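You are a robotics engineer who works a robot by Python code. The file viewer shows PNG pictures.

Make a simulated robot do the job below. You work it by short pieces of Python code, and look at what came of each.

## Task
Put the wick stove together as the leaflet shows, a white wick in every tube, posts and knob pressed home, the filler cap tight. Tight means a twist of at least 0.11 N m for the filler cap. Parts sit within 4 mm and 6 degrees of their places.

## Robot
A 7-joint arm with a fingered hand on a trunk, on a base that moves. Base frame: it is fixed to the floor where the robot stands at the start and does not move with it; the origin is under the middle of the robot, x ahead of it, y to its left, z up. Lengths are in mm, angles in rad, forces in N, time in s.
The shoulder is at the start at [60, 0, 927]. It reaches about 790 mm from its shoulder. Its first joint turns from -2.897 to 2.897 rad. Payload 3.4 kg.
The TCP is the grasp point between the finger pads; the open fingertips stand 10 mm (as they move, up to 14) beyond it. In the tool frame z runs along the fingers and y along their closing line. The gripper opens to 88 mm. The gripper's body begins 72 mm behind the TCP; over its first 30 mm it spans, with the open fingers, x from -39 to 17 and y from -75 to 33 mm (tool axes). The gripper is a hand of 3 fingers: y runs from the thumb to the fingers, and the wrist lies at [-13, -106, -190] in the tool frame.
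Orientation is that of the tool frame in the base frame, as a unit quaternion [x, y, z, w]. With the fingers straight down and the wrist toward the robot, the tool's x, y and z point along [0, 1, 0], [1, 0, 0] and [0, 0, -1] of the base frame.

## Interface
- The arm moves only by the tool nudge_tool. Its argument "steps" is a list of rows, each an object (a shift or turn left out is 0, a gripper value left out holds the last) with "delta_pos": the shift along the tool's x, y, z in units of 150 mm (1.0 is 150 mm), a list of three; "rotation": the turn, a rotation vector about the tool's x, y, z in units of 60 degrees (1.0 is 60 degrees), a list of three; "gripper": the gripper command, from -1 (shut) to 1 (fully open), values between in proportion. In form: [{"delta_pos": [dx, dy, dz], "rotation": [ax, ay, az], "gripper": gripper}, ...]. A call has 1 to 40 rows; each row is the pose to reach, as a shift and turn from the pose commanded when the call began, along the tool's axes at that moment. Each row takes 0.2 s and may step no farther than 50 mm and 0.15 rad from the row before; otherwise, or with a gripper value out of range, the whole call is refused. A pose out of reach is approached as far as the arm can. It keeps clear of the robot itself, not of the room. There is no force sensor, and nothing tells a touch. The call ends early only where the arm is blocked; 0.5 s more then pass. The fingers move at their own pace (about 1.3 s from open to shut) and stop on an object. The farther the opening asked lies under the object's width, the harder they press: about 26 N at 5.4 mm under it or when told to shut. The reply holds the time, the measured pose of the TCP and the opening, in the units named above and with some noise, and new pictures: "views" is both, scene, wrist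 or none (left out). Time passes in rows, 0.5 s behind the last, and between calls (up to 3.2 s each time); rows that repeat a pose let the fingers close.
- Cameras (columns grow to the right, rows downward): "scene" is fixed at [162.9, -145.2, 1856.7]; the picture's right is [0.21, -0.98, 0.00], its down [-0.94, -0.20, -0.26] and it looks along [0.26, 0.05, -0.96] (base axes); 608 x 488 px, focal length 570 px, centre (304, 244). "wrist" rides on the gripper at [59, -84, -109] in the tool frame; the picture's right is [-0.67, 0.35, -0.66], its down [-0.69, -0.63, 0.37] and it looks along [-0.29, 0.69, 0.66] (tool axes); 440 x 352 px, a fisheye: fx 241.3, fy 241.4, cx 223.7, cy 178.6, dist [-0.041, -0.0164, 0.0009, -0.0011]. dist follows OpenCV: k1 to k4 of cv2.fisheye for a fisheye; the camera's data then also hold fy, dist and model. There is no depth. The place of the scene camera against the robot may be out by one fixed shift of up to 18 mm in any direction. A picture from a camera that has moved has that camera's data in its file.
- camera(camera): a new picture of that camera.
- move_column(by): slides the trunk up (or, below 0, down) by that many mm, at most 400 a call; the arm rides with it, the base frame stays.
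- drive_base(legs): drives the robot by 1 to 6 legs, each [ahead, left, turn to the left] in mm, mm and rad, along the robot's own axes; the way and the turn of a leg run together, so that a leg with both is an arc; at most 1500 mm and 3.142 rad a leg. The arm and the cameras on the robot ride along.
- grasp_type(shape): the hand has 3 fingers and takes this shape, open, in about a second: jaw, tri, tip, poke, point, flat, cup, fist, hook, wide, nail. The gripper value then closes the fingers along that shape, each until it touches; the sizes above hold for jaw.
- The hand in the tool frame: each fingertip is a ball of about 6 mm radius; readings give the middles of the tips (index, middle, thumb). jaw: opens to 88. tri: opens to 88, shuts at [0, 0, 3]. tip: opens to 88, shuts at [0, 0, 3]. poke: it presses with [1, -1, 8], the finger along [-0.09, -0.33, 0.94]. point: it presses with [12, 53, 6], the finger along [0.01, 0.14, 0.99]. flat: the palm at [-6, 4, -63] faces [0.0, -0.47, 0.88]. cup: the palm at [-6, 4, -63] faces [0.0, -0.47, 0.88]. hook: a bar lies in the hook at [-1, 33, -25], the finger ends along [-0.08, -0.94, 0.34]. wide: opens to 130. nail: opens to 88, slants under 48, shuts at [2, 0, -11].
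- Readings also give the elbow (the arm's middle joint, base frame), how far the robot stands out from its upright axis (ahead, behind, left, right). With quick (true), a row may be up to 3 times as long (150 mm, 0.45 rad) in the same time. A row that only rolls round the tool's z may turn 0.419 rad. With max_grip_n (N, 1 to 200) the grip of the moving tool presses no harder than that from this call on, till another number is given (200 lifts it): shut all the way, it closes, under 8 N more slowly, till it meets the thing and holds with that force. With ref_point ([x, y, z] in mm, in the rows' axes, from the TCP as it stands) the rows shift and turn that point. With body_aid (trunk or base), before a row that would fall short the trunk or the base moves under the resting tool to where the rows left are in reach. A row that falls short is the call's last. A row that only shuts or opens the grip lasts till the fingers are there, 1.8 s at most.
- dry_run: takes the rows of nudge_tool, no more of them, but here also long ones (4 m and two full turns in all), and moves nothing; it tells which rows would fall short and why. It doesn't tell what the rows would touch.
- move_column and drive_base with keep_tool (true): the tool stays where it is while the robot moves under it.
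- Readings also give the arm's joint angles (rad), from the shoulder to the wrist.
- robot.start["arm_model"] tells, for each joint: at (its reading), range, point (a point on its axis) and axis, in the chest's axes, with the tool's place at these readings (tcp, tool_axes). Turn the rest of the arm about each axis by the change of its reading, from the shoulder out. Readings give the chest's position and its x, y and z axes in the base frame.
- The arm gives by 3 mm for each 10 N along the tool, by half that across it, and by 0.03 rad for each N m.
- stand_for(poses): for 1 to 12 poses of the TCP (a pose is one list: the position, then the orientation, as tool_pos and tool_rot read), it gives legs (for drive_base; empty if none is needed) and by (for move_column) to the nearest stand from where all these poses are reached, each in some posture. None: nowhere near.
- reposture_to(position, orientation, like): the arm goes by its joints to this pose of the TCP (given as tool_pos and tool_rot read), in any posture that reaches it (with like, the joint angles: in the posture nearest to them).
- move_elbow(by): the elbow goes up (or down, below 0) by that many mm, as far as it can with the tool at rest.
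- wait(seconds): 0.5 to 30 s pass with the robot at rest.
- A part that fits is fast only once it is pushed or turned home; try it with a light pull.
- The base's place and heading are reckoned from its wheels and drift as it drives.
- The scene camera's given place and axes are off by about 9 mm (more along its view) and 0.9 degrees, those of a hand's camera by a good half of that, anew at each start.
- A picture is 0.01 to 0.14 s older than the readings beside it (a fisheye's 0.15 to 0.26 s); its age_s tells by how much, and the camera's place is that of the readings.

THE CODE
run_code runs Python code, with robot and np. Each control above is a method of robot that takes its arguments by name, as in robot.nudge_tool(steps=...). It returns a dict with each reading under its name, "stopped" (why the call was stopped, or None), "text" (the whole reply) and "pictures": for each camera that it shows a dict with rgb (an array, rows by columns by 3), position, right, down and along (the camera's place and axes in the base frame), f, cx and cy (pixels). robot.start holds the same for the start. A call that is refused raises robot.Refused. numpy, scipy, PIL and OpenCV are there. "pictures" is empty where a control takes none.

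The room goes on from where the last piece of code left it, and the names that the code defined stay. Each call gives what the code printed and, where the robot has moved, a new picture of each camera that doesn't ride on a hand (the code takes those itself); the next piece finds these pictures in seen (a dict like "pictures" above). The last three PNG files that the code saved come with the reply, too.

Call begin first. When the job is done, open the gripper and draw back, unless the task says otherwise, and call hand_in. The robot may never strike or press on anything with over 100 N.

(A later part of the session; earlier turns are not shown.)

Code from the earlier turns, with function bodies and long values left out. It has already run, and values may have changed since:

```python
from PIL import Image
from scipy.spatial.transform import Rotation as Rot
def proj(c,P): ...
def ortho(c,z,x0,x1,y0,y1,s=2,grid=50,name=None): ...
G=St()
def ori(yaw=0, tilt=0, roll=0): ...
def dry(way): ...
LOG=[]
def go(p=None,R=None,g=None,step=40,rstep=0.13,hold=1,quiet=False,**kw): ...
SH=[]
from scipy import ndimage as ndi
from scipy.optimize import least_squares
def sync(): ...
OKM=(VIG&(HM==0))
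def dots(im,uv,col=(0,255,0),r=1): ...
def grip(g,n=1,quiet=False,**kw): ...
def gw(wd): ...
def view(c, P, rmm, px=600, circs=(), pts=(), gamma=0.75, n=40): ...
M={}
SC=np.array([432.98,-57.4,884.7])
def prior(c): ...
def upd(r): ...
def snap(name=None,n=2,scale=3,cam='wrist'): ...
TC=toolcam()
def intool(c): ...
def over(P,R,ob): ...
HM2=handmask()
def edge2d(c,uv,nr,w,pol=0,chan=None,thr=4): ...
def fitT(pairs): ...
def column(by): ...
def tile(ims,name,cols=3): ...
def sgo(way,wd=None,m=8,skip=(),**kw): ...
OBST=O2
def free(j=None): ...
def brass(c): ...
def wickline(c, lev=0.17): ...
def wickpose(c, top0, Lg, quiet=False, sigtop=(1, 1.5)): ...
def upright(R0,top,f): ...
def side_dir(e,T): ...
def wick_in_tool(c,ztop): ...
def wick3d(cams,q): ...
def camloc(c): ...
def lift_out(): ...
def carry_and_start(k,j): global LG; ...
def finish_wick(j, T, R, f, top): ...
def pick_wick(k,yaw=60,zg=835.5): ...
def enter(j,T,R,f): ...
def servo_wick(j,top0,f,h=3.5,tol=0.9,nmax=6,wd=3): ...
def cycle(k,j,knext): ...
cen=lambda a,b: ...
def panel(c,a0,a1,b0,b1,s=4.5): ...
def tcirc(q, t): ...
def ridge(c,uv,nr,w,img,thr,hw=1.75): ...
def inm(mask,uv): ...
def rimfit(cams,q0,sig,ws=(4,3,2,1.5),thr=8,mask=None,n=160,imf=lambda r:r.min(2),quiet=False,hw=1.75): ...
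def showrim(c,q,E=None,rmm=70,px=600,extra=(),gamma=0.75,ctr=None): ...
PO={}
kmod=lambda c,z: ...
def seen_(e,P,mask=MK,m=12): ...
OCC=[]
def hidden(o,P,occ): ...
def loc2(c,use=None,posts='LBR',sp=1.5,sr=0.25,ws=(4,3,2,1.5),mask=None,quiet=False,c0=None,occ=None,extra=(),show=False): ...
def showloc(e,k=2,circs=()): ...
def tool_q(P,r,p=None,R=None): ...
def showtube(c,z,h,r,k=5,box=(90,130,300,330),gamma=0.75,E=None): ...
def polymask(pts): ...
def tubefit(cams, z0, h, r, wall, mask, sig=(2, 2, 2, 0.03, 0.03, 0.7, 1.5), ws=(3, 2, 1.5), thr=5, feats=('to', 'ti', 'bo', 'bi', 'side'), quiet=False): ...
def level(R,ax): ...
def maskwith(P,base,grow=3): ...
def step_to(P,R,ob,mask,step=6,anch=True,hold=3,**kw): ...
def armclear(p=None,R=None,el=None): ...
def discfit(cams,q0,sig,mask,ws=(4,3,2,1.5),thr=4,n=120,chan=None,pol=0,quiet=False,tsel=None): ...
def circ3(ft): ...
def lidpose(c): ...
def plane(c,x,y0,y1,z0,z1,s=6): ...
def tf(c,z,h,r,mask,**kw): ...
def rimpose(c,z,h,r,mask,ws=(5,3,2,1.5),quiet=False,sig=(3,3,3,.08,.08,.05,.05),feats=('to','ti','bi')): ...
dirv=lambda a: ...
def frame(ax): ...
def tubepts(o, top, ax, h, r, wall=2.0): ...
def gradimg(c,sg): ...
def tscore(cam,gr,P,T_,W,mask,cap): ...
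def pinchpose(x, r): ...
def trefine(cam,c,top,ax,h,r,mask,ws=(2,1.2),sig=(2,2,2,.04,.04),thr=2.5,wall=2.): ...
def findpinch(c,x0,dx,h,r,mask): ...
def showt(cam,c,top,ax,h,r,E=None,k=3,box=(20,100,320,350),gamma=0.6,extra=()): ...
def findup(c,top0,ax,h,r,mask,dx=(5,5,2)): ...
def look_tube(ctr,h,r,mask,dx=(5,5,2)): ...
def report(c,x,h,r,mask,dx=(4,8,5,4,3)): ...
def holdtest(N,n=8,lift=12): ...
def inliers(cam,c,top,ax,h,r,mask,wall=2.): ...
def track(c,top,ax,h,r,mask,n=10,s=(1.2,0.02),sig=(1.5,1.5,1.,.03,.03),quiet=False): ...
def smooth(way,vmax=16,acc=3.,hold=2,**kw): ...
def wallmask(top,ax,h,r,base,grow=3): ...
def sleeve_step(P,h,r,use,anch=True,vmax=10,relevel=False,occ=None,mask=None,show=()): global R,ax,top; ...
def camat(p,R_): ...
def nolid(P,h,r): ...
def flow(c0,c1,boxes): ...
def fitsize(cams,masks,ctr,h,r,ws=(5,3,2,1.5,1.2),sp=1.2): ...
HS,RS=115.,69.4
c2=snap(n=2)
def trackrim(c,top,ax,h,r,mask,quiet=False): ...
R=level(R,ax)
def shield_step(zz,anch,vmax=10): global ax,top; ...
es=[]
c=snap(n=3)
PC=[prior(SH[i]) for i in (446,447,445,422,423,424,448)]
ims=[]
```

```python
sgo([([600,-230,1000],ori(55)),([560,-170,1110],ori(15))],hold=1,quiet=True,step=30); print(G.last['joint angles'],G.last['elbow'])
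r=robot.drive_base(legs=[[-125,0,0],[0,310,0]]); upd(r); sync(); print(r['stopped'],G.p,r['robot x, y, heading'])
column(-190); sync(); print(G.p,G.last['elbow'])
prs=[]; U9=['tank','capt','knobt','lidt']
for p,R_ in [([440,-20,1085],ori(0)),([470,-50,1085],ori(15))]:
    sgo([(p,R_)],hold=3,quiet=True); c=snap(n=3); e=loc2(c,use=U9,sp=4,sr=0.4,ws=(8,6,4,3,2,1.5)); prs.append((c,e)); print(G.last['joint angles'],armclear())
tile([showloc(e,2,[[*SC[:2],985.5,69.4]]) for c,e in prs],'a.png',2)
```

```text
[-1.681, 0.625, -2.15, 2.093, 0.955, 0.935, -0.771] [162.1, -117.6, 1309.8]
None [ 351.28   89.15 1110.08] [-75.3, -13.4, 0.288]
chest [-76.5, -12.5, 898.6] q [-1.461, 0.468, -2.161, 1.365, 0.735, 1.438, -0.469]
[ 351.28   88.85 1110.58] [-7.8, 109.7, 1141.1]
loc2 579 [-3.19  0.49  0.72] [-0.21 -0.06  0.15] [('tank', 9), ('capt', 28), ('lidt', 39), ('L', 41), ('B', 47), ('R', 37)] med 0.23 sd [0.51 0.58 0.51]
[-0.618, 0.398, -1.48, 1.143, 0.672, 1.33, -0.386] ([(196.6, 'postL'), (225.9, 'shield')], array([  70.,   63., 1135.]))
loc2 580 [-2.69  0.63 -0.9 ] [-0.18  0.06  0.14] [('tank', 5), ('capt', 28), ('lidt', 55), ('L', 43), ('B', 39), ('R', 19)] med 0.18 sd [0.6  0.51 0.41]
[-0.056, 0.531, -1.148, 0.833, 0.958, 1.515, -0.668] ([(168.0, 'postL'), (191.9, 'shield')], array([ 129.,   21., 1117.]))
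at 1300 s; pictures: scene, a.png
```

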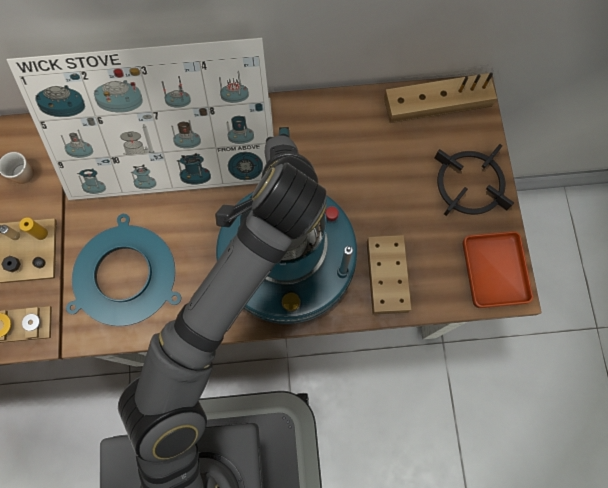

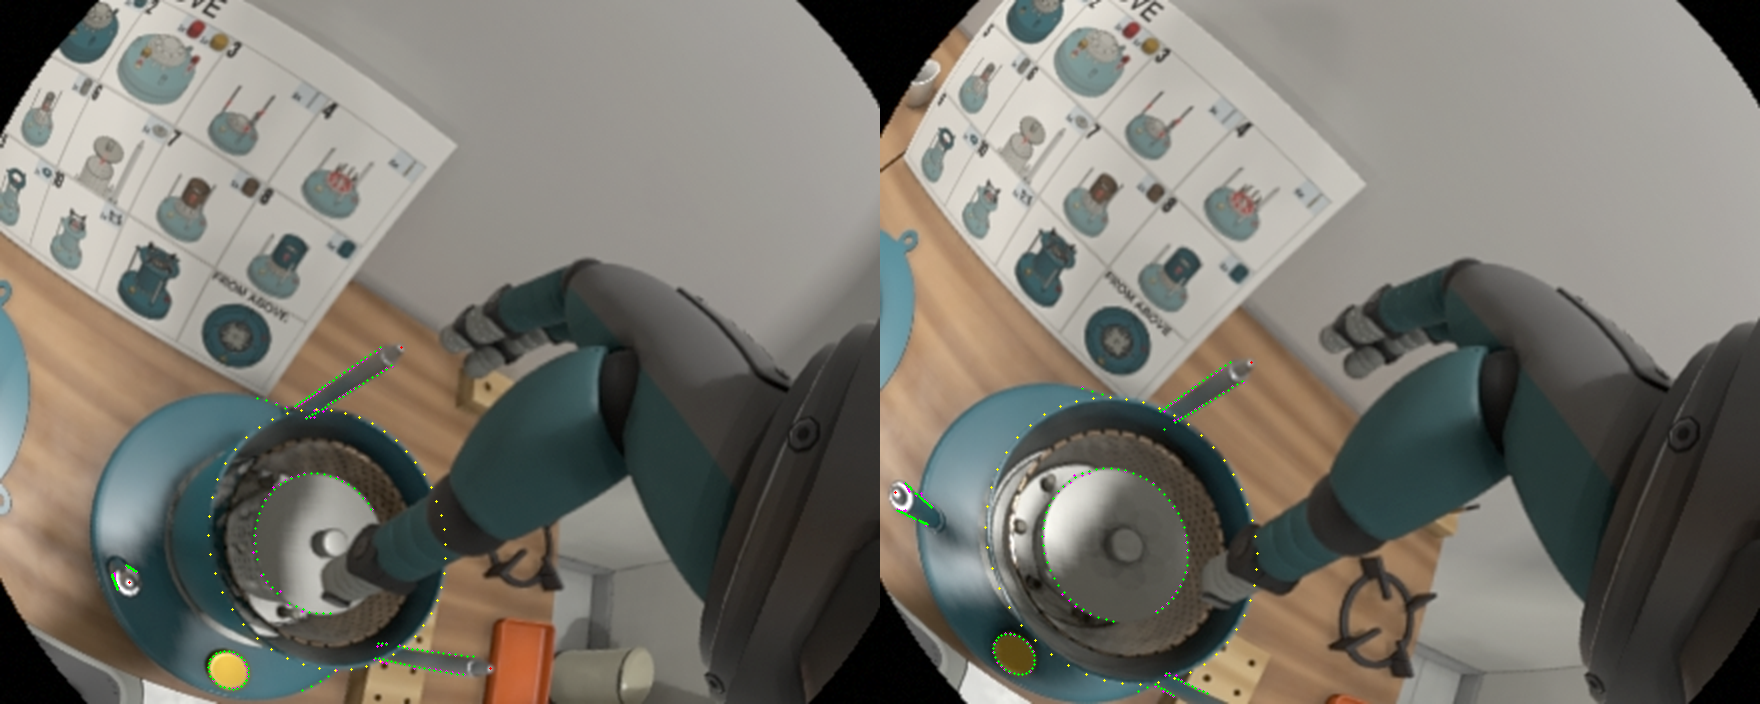

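```python
fitT(prs); sync(); OCC[:]=[(SC[0],SC[1],869,960,70)]
M['shieldt']=np.array([433.5,-56.9,985.5,69.4])
R=ori(-3); PLc=np.array([335.3,246.6,763.]); tg=over(PLc*[1,1,0],R,[-2,0,0])
sgo([([380,150,1080],R),(tg+[0,0,900],R)],hold=1,quiet=True,step=35)
r=robot.grasp_type(shape='wide'); upd(r); grip(1,n=2)
sgo([(tg+[0,0,850],R)],wd=130,hold=3,quiet=True); cP0=snap(n=3)
sgo([(tg+[0,0,800],R)],wd=130,hold=3,quiet=True,m=4,step=15); cP1=snap(n=3); print(armclear(),G.last['joint angles'])
PD=dict(R=100.,Rl=112.3,rh=5.4,rl=12.8,ri=51.,hc=12.,th=3.)
def platepts(o,P0,Q,D):
    # edge points in the plate's frame (z up, top face at 0, lug 0 along x); o: camera in the same outer frame
    ol=Q.inv().apply(o-P0); out=[]
    def arc(cx,cy,z,r,t,kind,down=0):
        u=np.c_[np.cos(t),np.sin(t),0*t]; P=np.array([cx,cy,z])+r*u; fac=((ol-P)*u).sum(1)
        if down: P[:,2]-=D['th']*(down*fac>0)
        out.append((P,np.c_[-np.sin(t),np.cos(t),0*t],np.full(len(t),kind))); return fac
    t=np.radians(np.concatenate([a+np.linspace(9,111,35) for a in (0,120,240)])); arc(0,0,0,D['R'],t,0,1)
    for a in np.radians([0,120,240]):
        arc(D['Rl']*np.cos(a),D['Rl']*np.sin(a),0,D['rl'],a+np.radians(np.linspace(-105,105,20)),1,1); arc(D['Rl']*np.cos(a),D['Rl']*np.sin(a),0,D['rh'],np.linspace(0,2*np.pi,16,endpoint=False),2,-1)
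    t=np.linspace(0,2*np.pi,70,endpoint=False); arc(0,0,D['hc'],D['ri'],t,3); fac=arc(0,0,-D['th'],D['ri'],t,4)
    P,T_,K=(np.concatenate(x) for x in zip(*out)); vis=np.ones(len(P),bool); vis[K==4]=fac<-25
    return P0+Q.apply(P),Q.apply(T_),K,vis
def platefit(cams,P0,Q,mask,sig=(3,3,1,.003,.003,.05),D=None,freeD=(),ws=(5,3,2,1.2),kinds=(0,1,2,3,4),quiet=False,thr=3,sp=0):
    D=dict(PD if D is None else D); n=len(cams); sig=np.r_[sig,[2.]*len(freeD),[sp]*(3*n if sp else 0)]; z=np.zeros(len(sig)); m=6+len(freeD)
    def f(z): return P0+z[:3],Rot.from_rotvec(z[3:6])*Q,{**D,**{k:D[k]+v for k,v in zip(freeD,z[6:m])}}
    def pp(z,i):
        a,b,c_=f(z); return platepts(cams[i]['position'],a+(z[m+3*i:m+3*i+3] if sp else 0),b,c_)
    for w_ in ws:
        S=[]
        for i,c in enumerate(cams):
            P,T_,K,vis=pp(z,i); uv=proj(c,P); tg=proj(c,P+0.3*T_)-uv; tg/=np.linalg.norm(tg,axis=1)[:,None]+1e-9; nr=np.c_[tg[:,1],-tg[:,0]]
            ok,e=edge2d(c,uv,nr,w_,thr=thr); ok&=vis&inm(mask,uv)&np.isin(K,kinds if w_<3.5 else (0,1))&(((P-c['position'])@c['along'])>0.3*np.linalg.norm(P-c['position'],axis=1)); S.append((ok,e,nr,K))
        rr=lambda z:np.concatenate([((proj(cams[i],pp(z,i)[0])-e)*nr).sum(1)[ok] for i,(ok,e,nr,K) in enumerate(S)])
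        def res(z):
            x=rr(z); return np.r_[np.sign(x)*np.sqrt(np.log1p((x/0.4)**2))*0.8,z/sig]
        z=least_squares(res,z,x_scale=sig).x
    a,b,c_=f(z)
    if not quiet: print('plate',a,'rot',np.degrees(z[3:6]),{k:round(c_[k],2) for k in freeD},'n',[int(sum((s[0]&(s[3]==k)).sum() for s in S)) for k in range(5)],'med',np.median(abs(rr(z))).round(2))
    return a,b,c_
def showp(c,P0,Q,k=2,box=(0,0,440,352),gamma=0.7,pts=()):
    u0,v0,u1,v1=box; im=Image.fromarray((255*(c['rgb'][v0:v1,u0:u1]/255)**gamma).astype(np.uint8)).resize(((u1-u0)*k,(v1-v0)*k),Image.LANCZOS); f=lambda uv:(uv-[u0,v0]+0.5)*k-0.5
    P,T_,K,vis=platepts(c['position'],P0,Q,PD); dots(im,f(proj(c,P[vis])),(0,255,0),1)
    for cm,X in pts: dots(im,f(proj(cm,X)),(255,0,0),1)
    return im
MW2=polymask([(0,0),(440,0),(440,140),(310,125),(270,116),(236,135),(236,160),(255,170),(222,245),(165,285),(150,320),(150,352),(0,352)])&ndi.binary_erosion(c2['rgb'].max(2)>12,iterations=4)
Q0=Rot.from_euler('z',17.1,degrees=True); cams=[prior(c) for c in (cP0,cP1)]+[prior(SH[i]) for i in (447,423,446)]
a,b,D=platefit(cams,PLc,Q0,MW2&(OKM|polymask([(0,0),(230,0),(230,150),(150,270),(150,352),(0,352)])),sig=(3,3,.01,1e-4,1e-4,.05),freeD=('Rl','rh','rl','ri','hc','R'),sp=1.2,ws=(7,5,3,2,1.5,1.2)); PD.update(D); ims=[]
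for e in cams[:2]: a_,b_,_=platefit([e],a,b,MW2,sig=(3,3,2,.003,.003,.02)); ims.append(showp(e,a_,b_))
tile(ims,'a.png',2); print(b.as_euler('zyx',degrees=True))
```

```text
rot [[-0.21 -0.06  0.88]
 [-0.18  0.06  0.86]]
t [[-3.97 -3.54  0.4 ]
 [-3.61 -3.44 -1.22]]
T [-3.79 -3.49 -0.41] 0.871442084663026
w 120.0 tips [[4.2, 70.3, -9.9], [-8.9, 71.6, -11.0], [-0.3, -70.5, -13.0]] err [-1.3   1.08  0.69]
([(168.3, 'collar'), (177.0, 'plate')], array([ -75.,  198., 1061.])) [-1.693, 0.892, -1.564, 2.047, 0.853, 0.627, 0.155]
plate [335.38 247.16 763.  ] rot [0.   0.   0.04] {'Rl': np.float64(112.48), 'rh': np.float64(5.58), 'rl': np.float64(12.49), 'ri': np.float64(52.35), 'hc': np.float64(12.47), 'R': np.float64(100.0)} n [366, 182, 160, 280, 163] med 0.18
plate [335.83 248.36 763.12] rot [0.   0.12 0.06] {} n [68, 40, 32, 52, 28] med 0.22
plate [335.32 246.99 763.56] rot [-0.07  0.15 -0.07] {} n [54, 40, 32, 40, 18] med 0.24
[17.14  0.    0.  ]
at 1311 s; pictures: scene, a.png
```

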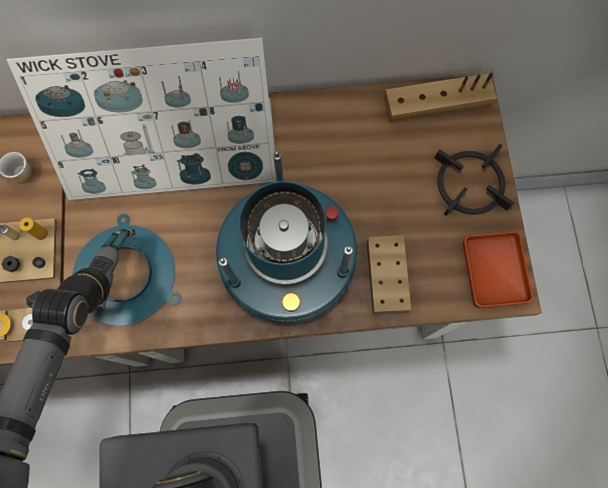

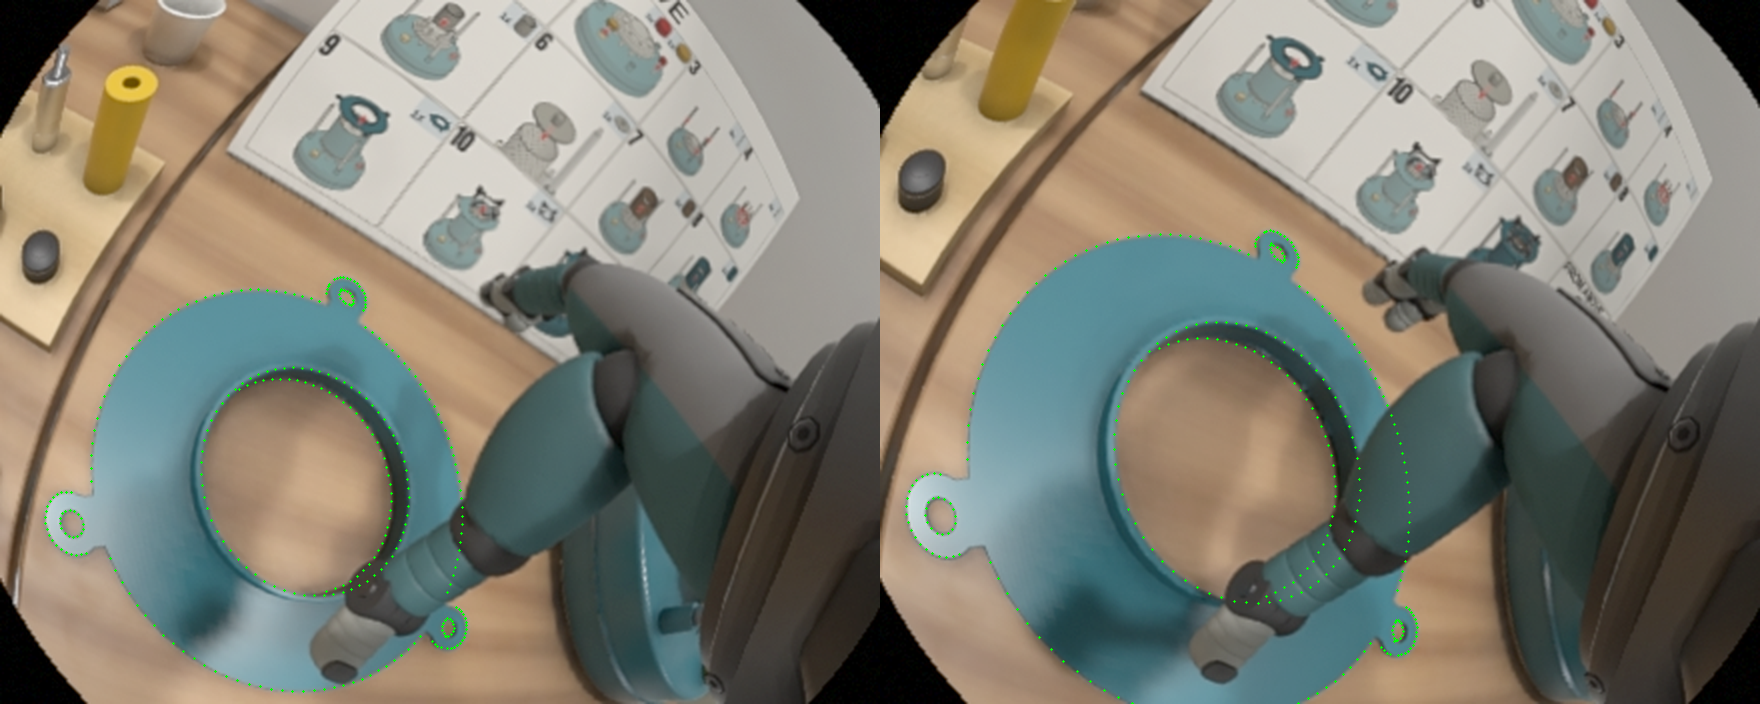

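```python
def plate_in_tool(c,Pw,Qw,sig=(3,3,2,.004,.004,.02),**kw):
    p_,R_=c['cmd']; a,b,_=platefit([intool(c)],R_.inv().apply(Pw-p_),R_.inv()*Qw,MW2,sig=sig,**kw); return a,b
a,b=plate_in_tool(cP1,np.array([335.4,247.1,763.]),Rot.from_euler('z',17.14,degrees=True)); Pw=G.p+G.R.apply(a); Qw=G.R*b; print(Pw)
R=ori(-3,3); GC=np.array([-2,5,-9.3]); up_=np.array([0,0,12.5])
go(over(Pw+up_+[0,0,8],R,GC),R,step=8,hold=3,quiet=True); c=snap(n=3); a,b=plate_in_tool(c,Pw,Qw); print(G.p+G.R.apply(a)-Pw); Pw=G.p+G.R.apply(a)
go(over(Pw+up_,R,GC),R,step=4,hold=3,quiet=True); c=snap(n=3); a,b=plate_in_tool(c,Pw,Qw); print('collar top in tool',a+b.apply(up_)); ims=[showp(intool(c),a,b)]
grip(-1,n=3,max_grip_n=12); c=snap(n=3); a,b,_=platefit([intool(c)],a,b,MW2,sig=(3,4,2,.01,.01,.02)); print('collar top in tool',a+b.apply(up_)); ims.append(showp(intool(c),a,b)); tile(ims,'a.png',2)
```

```text
plate [-1.02  1.16 36.5 ] rot [ 0.34 -0.06 -0.  ] {} n [54, 40, 32, 40, 18] med 0.24
[336.51 247.52 763.5 ]
plate [-3.43  6.21 10.93] rot [-0.   -0.16  0.06] {} n [47, 40, 32, 34, 15] med 0.22
[ 0.07 -1.44  0.23]
plate [-2.11  5.47  3.2 ] rot [-0.01 -0.11  0.03] {} n [47, 40, 32, 31, 15] med 0.2
collar top in tool [-2.08  4.89 -9.29]
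w 112.4 tips [[3.8, 61.8, -5.2], [-10.3, 61.1, -3.8], [0.0, -56.9, -2.6]] err [0.69 0.98 1.58]
plate [-2.23  4.05  3.42] rot [ 0.02 -0.07 -0.  ] {} n [46, 40, 32, 30, 12] med 0.19
collar top in tool [-2.18  3.47 -9.06]
at 1316 s; pictures: scene, a.png
```

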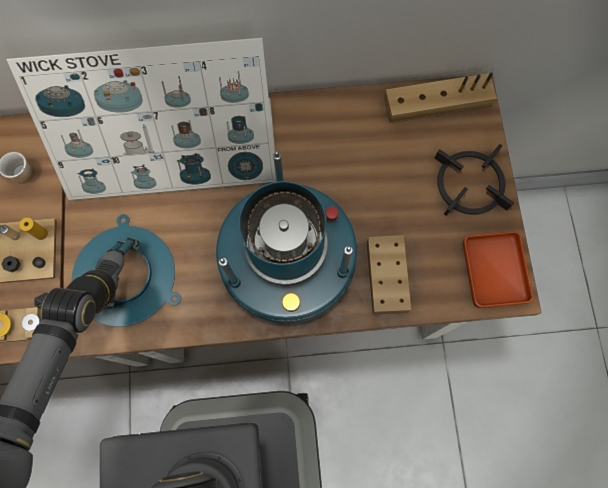

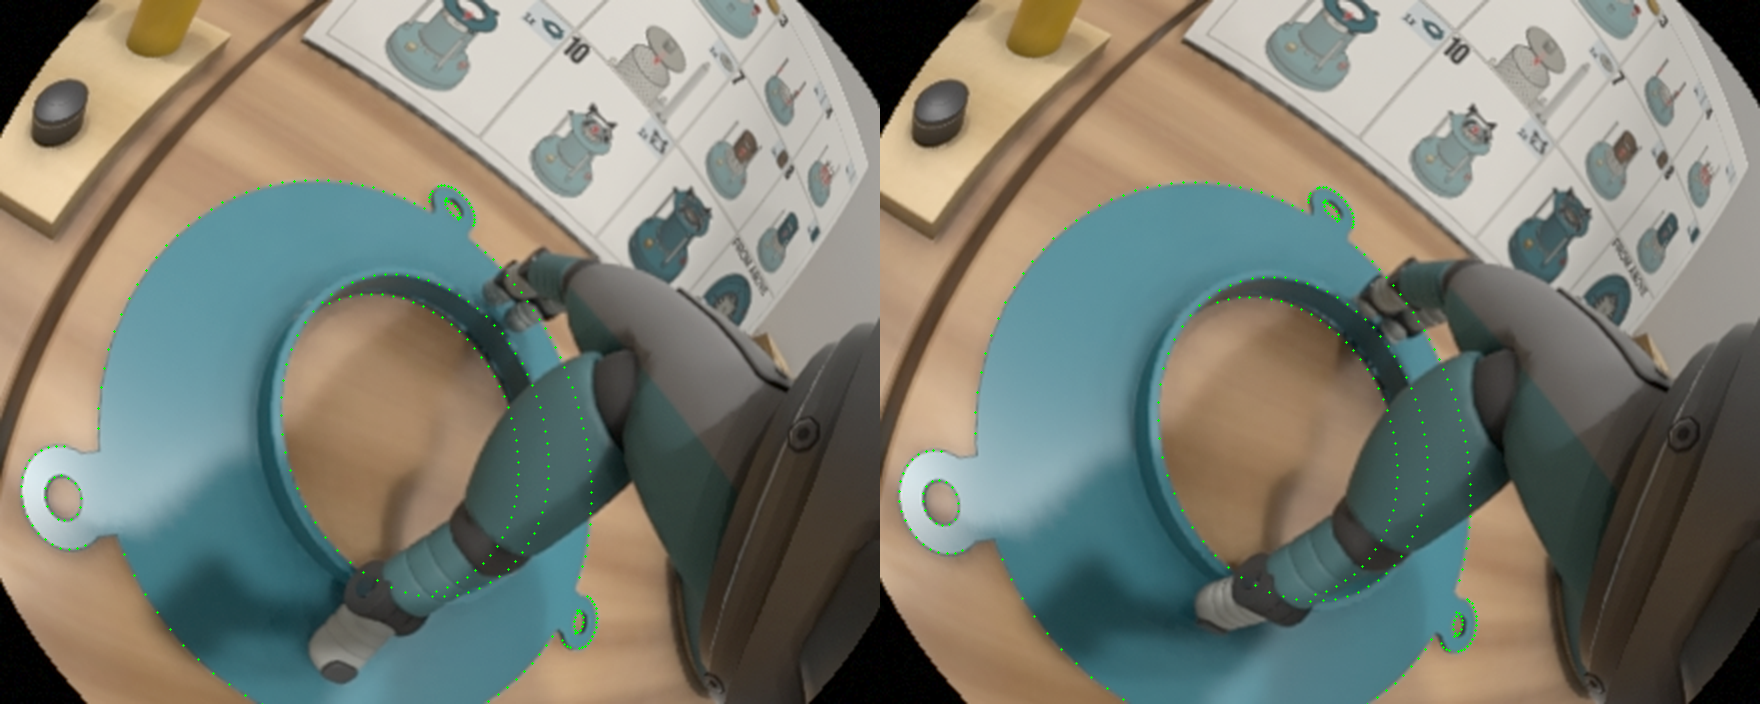

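```python
cs=[]
for dz,h in ((4,2),(6,2),(0,8),(0,8),(0,8)):
    go(G.p+[0,0,dz],step=2,hold=h,quiet=True); cs.append(snap(n=1)); print(G.last['t'],G.last['fingertips'],G.w)
for c in cs:
    a,b,_=platefit([intool(c)],a,b,MW2,sig=(3,3,3,.04,.04,.03)); print('   collar top',a+b.apply(up_),'world tilt',np.degrees((G.R*b).apply([0,0,1])[:2]))
showp(intool(c),a,b).save('a.png')
```

```text
1317.2 [[3.8, 61.8, -5.2], [-9.9, 61.1, -3.5], [1.1, -56.2, -3.4]] 111.4
1318.9 [[5.1, 57.5, -2.5], [-9.4, 57.7, -1.8], [0.9, -49.8, -0.3]] 104.3
1320.8 [[5.3, 56.0, -2.9], [-8.4, 57.5, -1.1], [0.3, -50.9, 0.3]] 103.9
1322.7 [[5.3, 56.0, -2.9], [-8.4, 57.5, -1.1], [0.3, -50.9, 0.3]] 103.9
1324.6 [[5.3, 56.0, -2.9], [-8.4, 57.5, -1.1], [0.3, -50.9, 0.3]] 103.9
plate [-1.6   3.73  4.41] rot [0.05 0.37 0.48] {} n [46, 40, 30, 31, 13] med 0.22
   collar top [-1.62  3.16 -8.08] world tilt [ 0.4  -0.13]
plate [-1.5  -0.38  7.78] rot [-3.13 -2.8   0.76] {} n [31, 30, 23, 29, 3] med 0.39
   collar top [-0.9  -1.62 -4.65] world tilt [-2.56  2.88]
plate [-1.73 -0.92  9.83] rot [ 1.11  0.64 -0.19] {} n [31, 28, 25, 27, 5] med 0.28
   collar top [-1.27 -1.92 -2.62] world tilt [-1.49  2.17]
plate [-1.35 -0.2  14.63] rot [ 2.15  1.74 -0.42] {} n [47, 40, 31, 33, 18] med 0.2
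   collar top [-1.28 -0.74  2.14] world tilt [0.55 0.3 ]
plate [-1.37 -0.22 14.66] rot [-0.02  0.06  0.  ] {} n [47, 40, 31, 34, 19] med 0.19
   collar top [-1.31 -0.76  2.17] world tilt [0.53 0.24]
at 1325 s; pictures: scene, a.png
```

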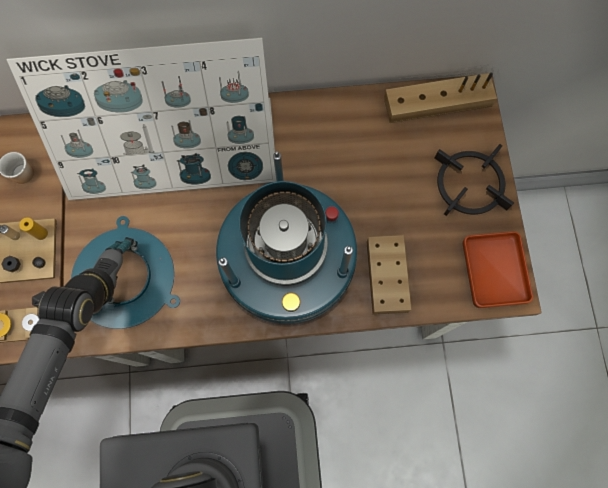

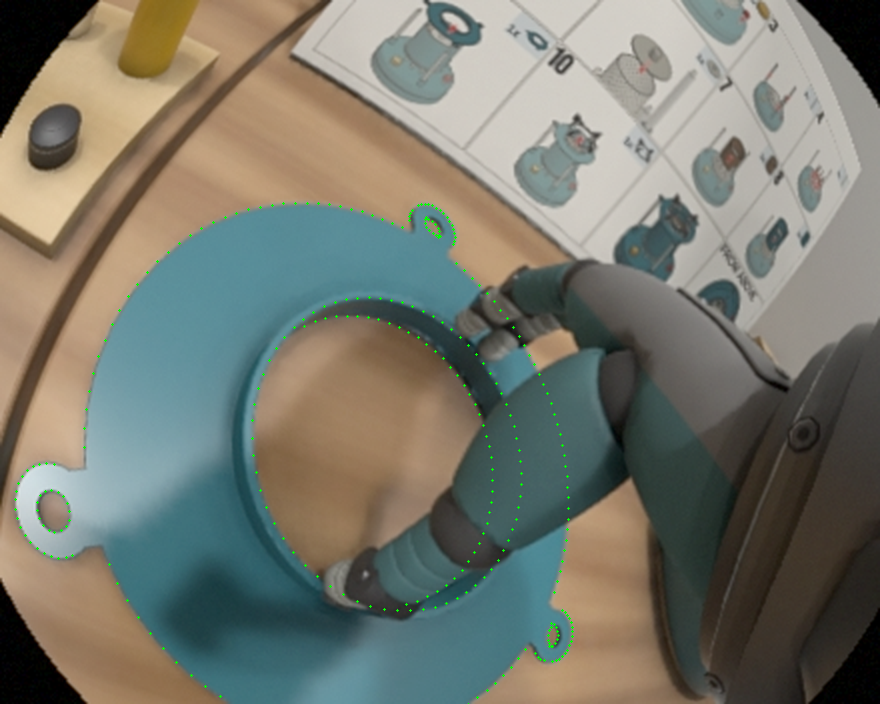

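```python
tile([Image.fromarray((255*(c['rgb'][60:352,0:320]/255)**0.7).astype(np.uint8)).resize((880,803),Image.LANCZOS) for c in [SH[cs[0]['id']-1]]+cs[:3]],'a.png',2)
print([(L['t'],L['tool_pos']) for L in LOG[-8:]])
a1,b1,_=platefit([intool(cs[1])],a,b,MW2,sig=(3,3,3,.04,.04,.03)); print(a1+b1.apply(up_),np.degrees((G.R*b1).apply([0,0,1])[:2]))
```

```text
[(1312.9, [338.2, 250.0, 775.6]), (1314.0, [337.7, 248.2, 767.3]), (1316.2, [339.5, 247.7, 769.2]), (1317.2, [338.4, 247.9, 769.6]), (1318.9, [338.9, 246.6, 778.2]), (1320.8, [339.0, 247.0, 778.2]), (1322.7, [339.0, 247.0, 778.2]), (1324.6, [339.0, 247.0, 778.2])]
plate [-1.06  0.74 14.8 ] rot [-0.13  0.04  0.02] {} n [48, 40, 32, 33, 17] med 0.22
[-1.01  0.17  2.31] [0.4  0.21]
at 1325 s; pictures: a.png
```

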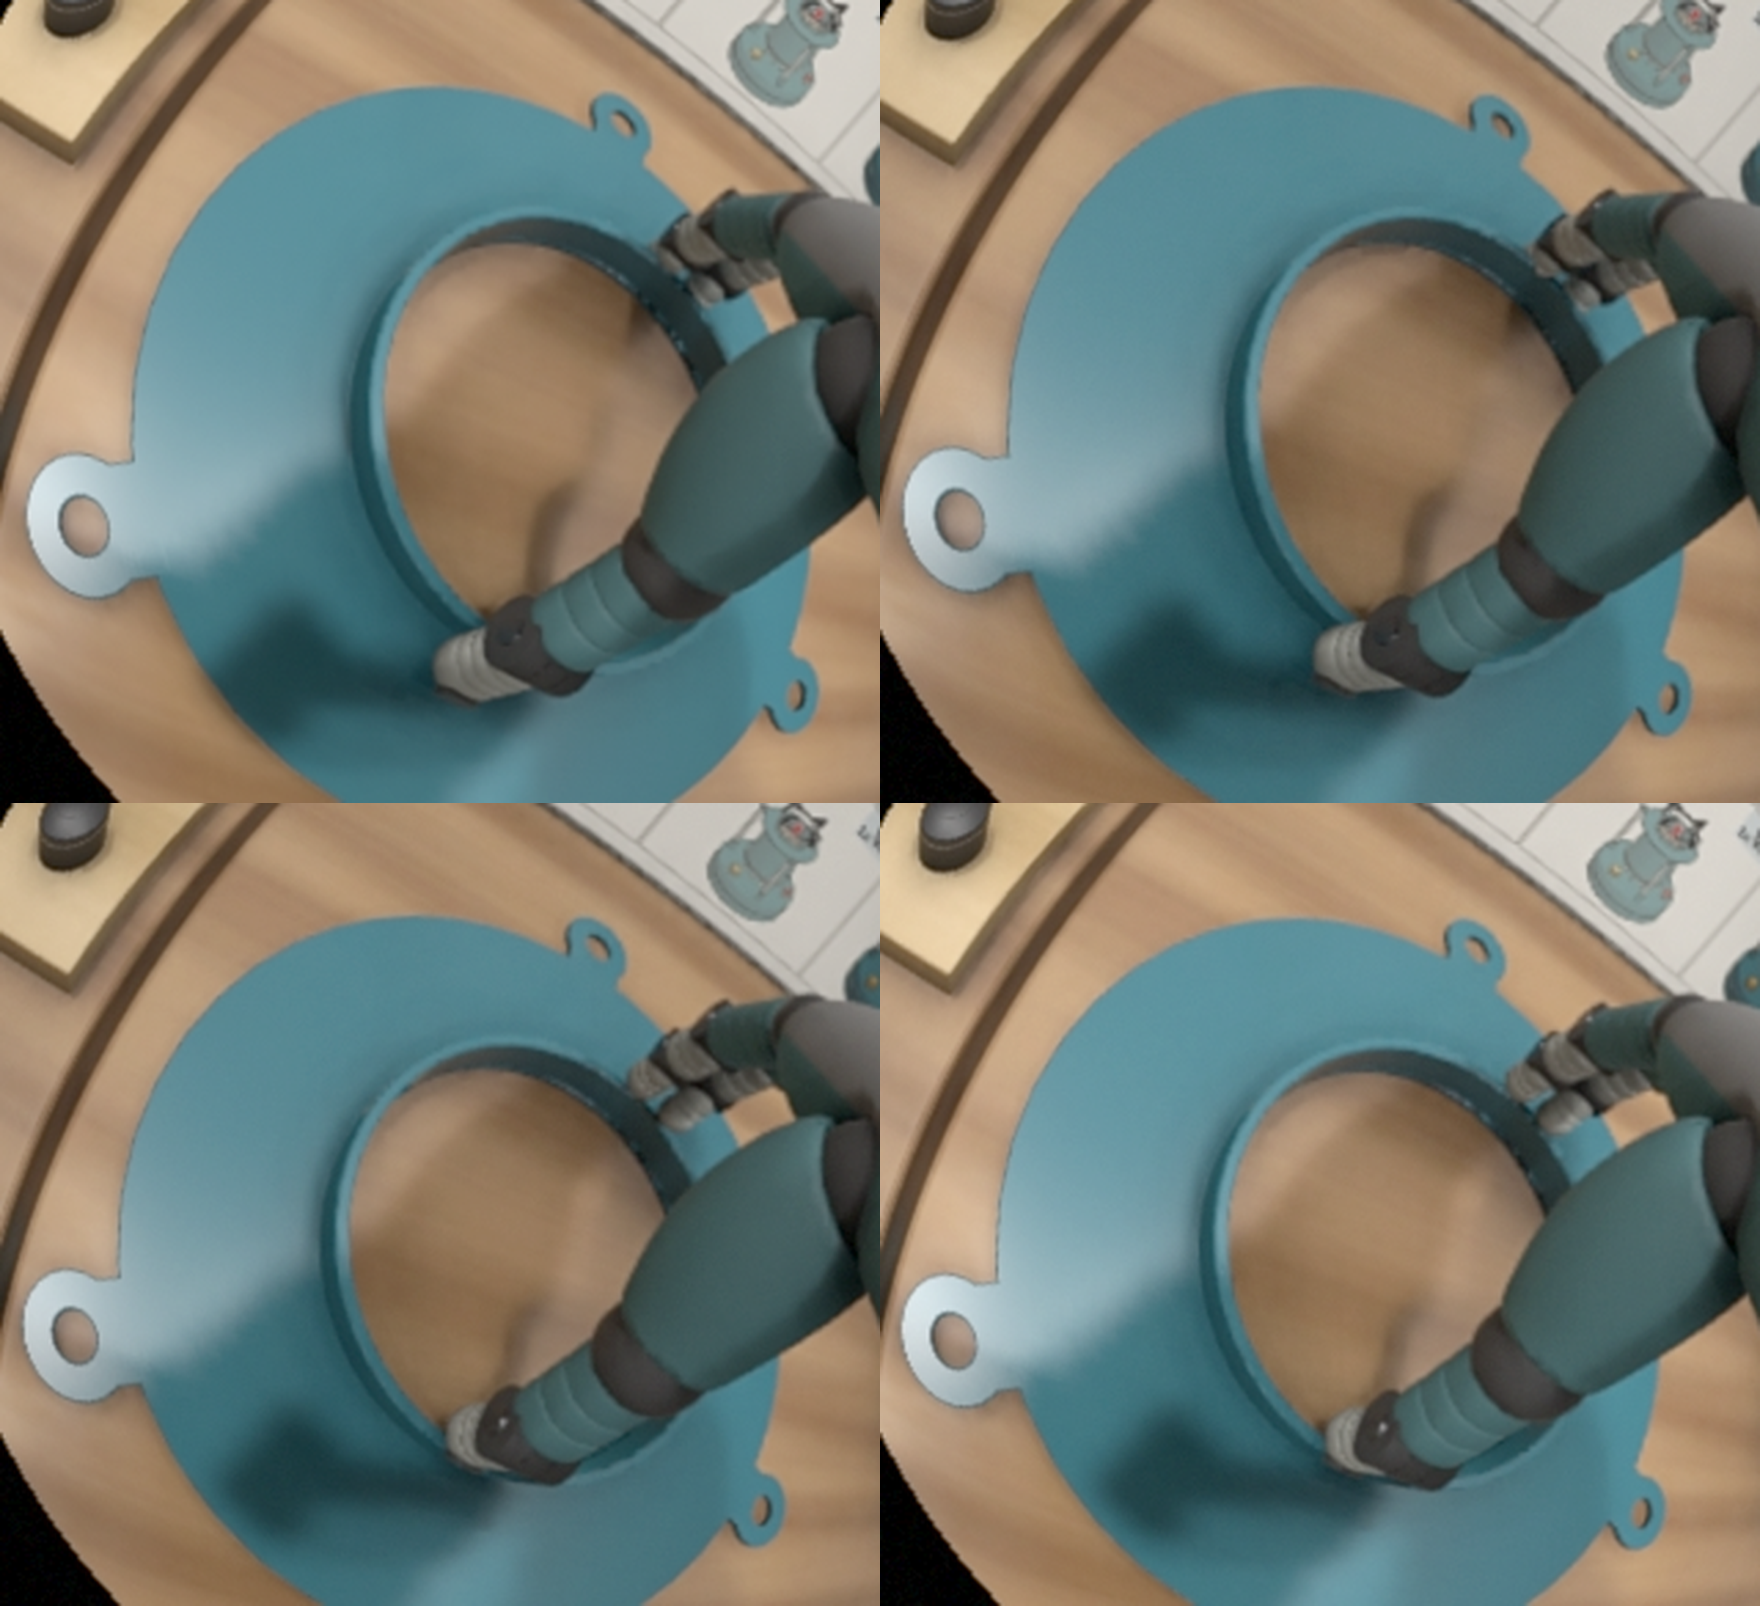

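```python
def plook(a,b,sig=(3,3,4,.03,.03,.03),n=2):
    c=snap(n=n); best=None
    for dz in (0,4):
        a_,b_,_=platefit([intool(c)],a+[0,0,dz],b,MW2,sig=sig,ws=(7,5,3,2,1.2),quiet=True); P,T_,K,vis=platepts(TC['position'],a_,b_,PD); uv=proj(TC,P); tg=proj(TC,P+0.3*T_)-uv; tg/=np.linalg.norm(tg,axis=1)[:,None]+1e-9; nr=np.c_[tg[:,1],-tg[:,0]]
        ok,e=edge2d(c,uv,nr,1.2,thr=3); ok&=vis&inm(MW2,uv); sc=np.exp(-(((uv-e)*nr).sum(1)[ok]/0.5)**2).sum()
        if best is None or sc>best[0]: best=(sc,a_,b_)
    sc,a,b=best; print(G.last['t'],'score',round(sc),'collar top',a+b.apply(up_),'tilt',np.degrees((G.R*b).apply([0,0,1])[:2]),'plate z',round((G.mp+G.mR.apply(a))[2],1),'dz',round(G.mp[2]-G.p[2],1),G.last['fingertips']); return c,a,b
grip(1,n=3,max_grip_n=200); c,a,b=plook(a,b); Pw=G.p+G.R.apply(a); Qw=G.R*b
R=ori(-3,1.8); GC=np.array([-2,7,-8.2])
go(over(Pw+up_+[0,0,4],R,GC),R,step=4,hold=2,quiet=True); go(over(Pw+up_,R,GC),R,step=4,hold=3,quiet=True); c,a,b=plook(R.inv().apply(Pw-G.p),R.inv()*Qw)
err=a+b.apply(up_)-GC
if np.abs(err).max()>0.7: go(G.p+R.apply(err),hold=3,quiet=True); c,a,b=plook(a-err,b)
grip(-1,n=4,max_grip_n=20); c,a,b=plook(a,b); ims=[showp(intool(c),a,b,k=2,box=(0,60,320,352))]
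for i in range(4):
    go(G.p+[0,0,2],hold=3,quiet=True); c,a,b=plook(a,b); ims.append(showp(intool(c),a,b,k=2,box=(0,60,320,352)))
tile(ims,'a.png',3)
```

```text
w 129.9 tips [[5.0, 70.0, -12.0], [-9.2, 71.7, -10.8], [0.0, -71.5, -13.1]] err [-0.61  1.56 -1.42]
1326.0 score 127 collar top [-1.67 -0.61  1.02] tilt [0.37 0.17] plate z 762.3 dz -1.4 [[5.0, 70.0, -12.0], [-9.2, 71.7, -10.8], [0.0, -71.5, -13.1]]
1328.0 score 126 collar top [-1.56  7.46 -8.48] tilt [0.02 0.43] plate z 763.4 dz -0.6 [[5.0, 70.0, -12.0], [-9.2, 71.7, -10.8], [0.0, -71.5, -13.1]]
w 110.6 tips [[5.1, 59.9, -5.6], [-9.8, 60.3, -4.4], [0.3, -55.7, -3.0]] err [ 0.44  1.65 -0.06]
1332.0 score 124 collar top [-1.4   3.07 -7.93] tilt [0.09 0.35] plate z 763.5 dz -0.1 [[5.1, 59.9, -5.6], [-9.8, 60.3, -4.4], [0.3, -55.7, -3.0]]
1333.1 score 125 collar top [-1.11  2.76 -7.62] tilt [0.23 0.52] plate z 763.5 dz -1.8 [[5.1, 59.9, -5.6], [-9.8, 60.3, -4.4], [0.3, -55.7, -3.0]]
1333.9 score 120 collar top [-0.87  2.73 -7.44] tilt [0.25 0.55] plate z 765.8 dz -1.3 [[5.1, 59.9, -5.6], [-9.5, 60.0, -4.5], [0.3, -55.7, -3.0]]
1334.8 score 115 collar top [-0.91  2.72 -7.45] tilt [0.27 0.52] plate z 767.0 dz -2.1 [[5.1, 59.9, -5.6], [-9.5, 60.0, -4.5], [0.3, -55.7, -3.0]]
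1335.7 score 109 collar top [-1.47  2.78 -7.41] tilt [0.26 0.72] plate z 771.5 dz 0.4 [[5.1, 59.9, -5.6], [-9.9, 60.3, -2.5], [0.2, -55.9, -2.4]]
at 1336 s; pictures: scene, a.png
```

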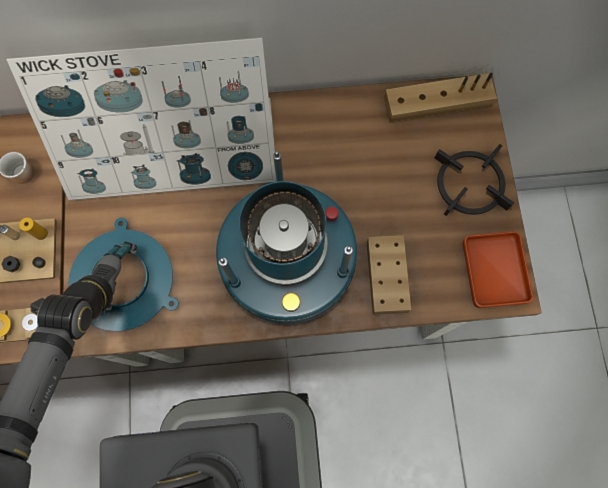

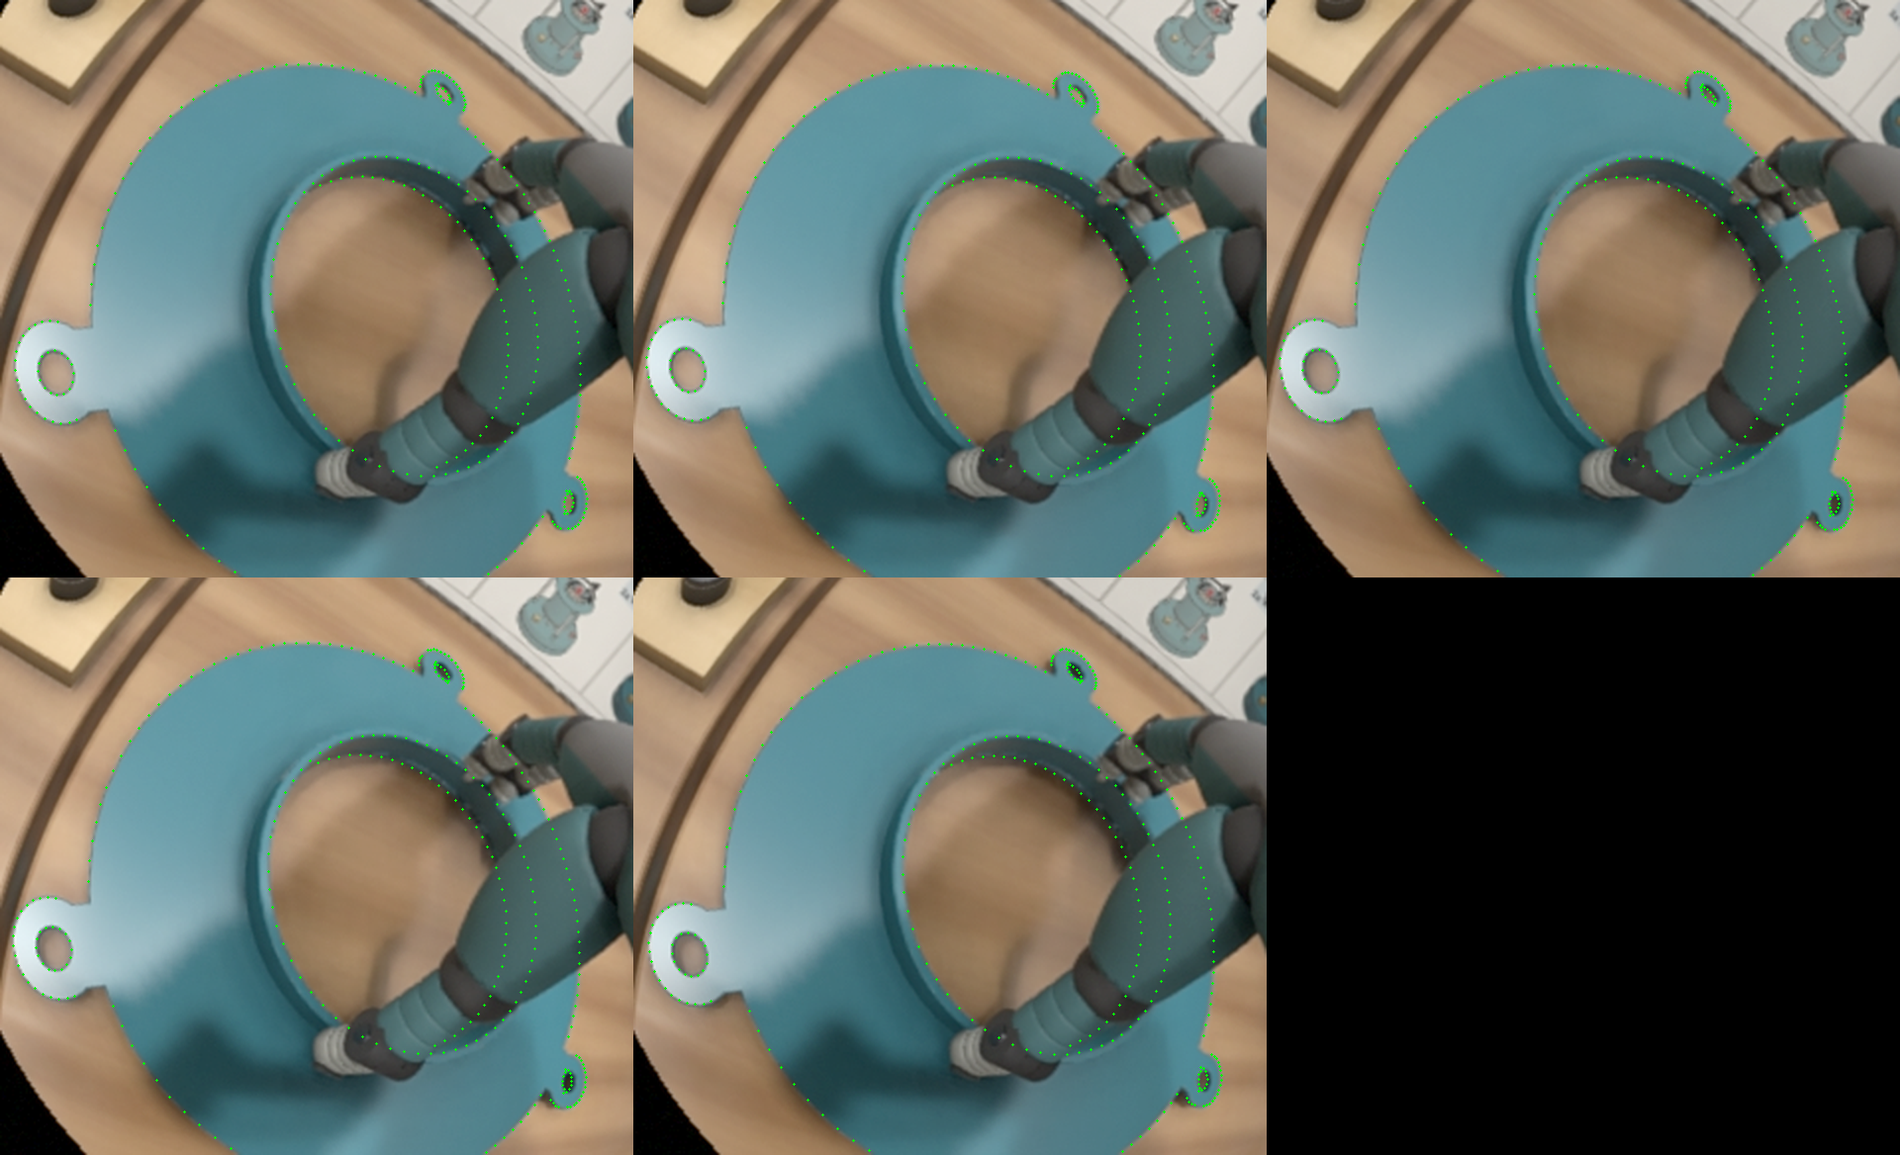

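```python
for i in range(2):
    go(G.p,hold=14,quiet=True); c,a,b=plook(a,b,n=1)
for i in range(2):
    go(G.p+[0,0,10],step=10,hold=1,quiet=True); go(G.p+[0,0,-10],step=5,hold=2,quiet=True); c,a,b=plook(a,b,n=1)
go(G.p,hold=14,quiet=True); c,a,b=plook(a,b,n=1); showp(intool(c),a,b).save('a.png')
```

```text
1338.8 score 116 collar top [-1.2   2.57 -6.78] tilt [-0.03  0.12] plate z 771.0 dz 0.5 [[5.1, 59.9, -5.6], [-9.9, 60.3, -2.5], [0.2, -55.9, -2.4]]
1341.9 score 112 collar top [-1.16  2.67 -6.55] tilt [0.14 0.6 ] plate z 770.7 dz 0.5 [[5.1, 59.9, -5.6], [-8.8, 59.8, -3.5], [0.2, -55.9, -2.4]]
1343.6 score 116 collar top [-1.04  2.72 -6.67] tilt [0.12 0.69] plate z 770.4 dz 0.0 [[5.1, 59.9, -5.6], [-8.8, 59.8, -3.5], [0.2, -55.9, -2.4]]
1345.2 score 113 collar top [-1.03  2.73 -6.6 ] tilt [0.09 0.63] plate z 770.5 dz 0.2 [[5.1, 59.9, -5.6], [-8.8, 59.8, -3.5], [0.2, -55.9, -2.4]]
1348.3 score 109 collar top [-1.44  2.86 -6.9 ] tilt [0.36 0.46] plate z 770.7 dz 0.1 [[5.1, 59.9, -5.6], [-8.8, 59.8, -3.5], [-0.8, -56.3, -2.3]]
at 1348 s; pictures: scene, a.png
```

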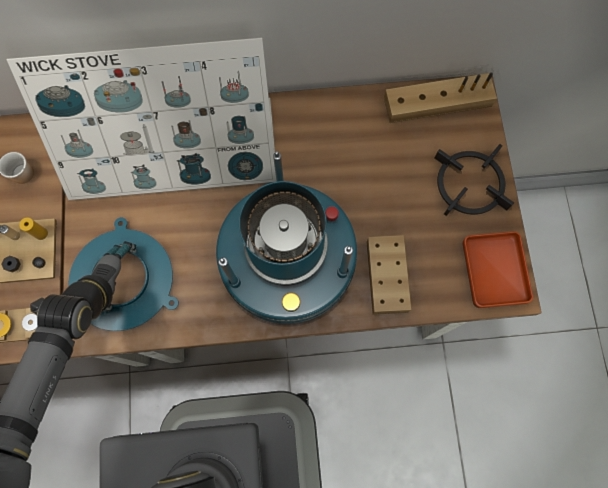

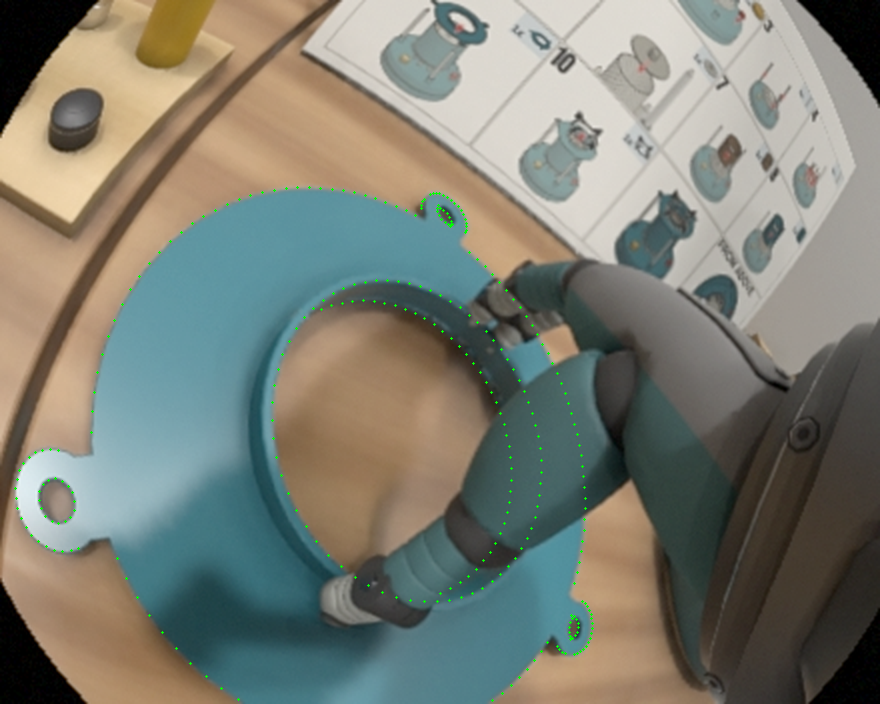

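```python
OBST.pop('plate'); OBST.pop('collar')
Qt=Rot.from_euler('z',17.18,degrees=True); Pt=np.array([433.05,-57.48,0]); TIPS=np.array([[*PO[k][1][:2],1004] for k in 'BLR'])
R=Qt*b.inv(); print(np.degrees((R*G.R.inv()).as_rotvec())); Pw=G.p+G.R.apply(a)
way=[(over([*Pw[:2],1026],R,a),R),(over(Pt+[0,0,1026],R,a),R)]
t_=dry(way+[(over(Pt+[0,0,994],R,a),R)]).split('\n')[0]; print(t_); assert t_.startswith('every')
smooth(way,vmax=24,acc=3.5,hold=2); c,a,b=plook(a,b,n=2); print(armclear())
showp(intool(c),a,b,k=3,pts=[(prior(c),TIPS)]).save('a.png')
```

```text
[ 0.46 -0.36  0.42]
every row is in reach
1357.5 score 111 collar top [-0.32  2.91 -5.68] tilt [-0.52 -0.8 ] plate z 1024.4 dz -0.4 [[5.1, 59.9, -5.6], [-8.8, 59.8, -3.5], [-0.1, -54.8, -1.6]]
([(178.4, 'postL'), (192.2, 'shield')], array([  45.,   36., 1149.]))
at 1357 s; pictures: scene, a.png
```

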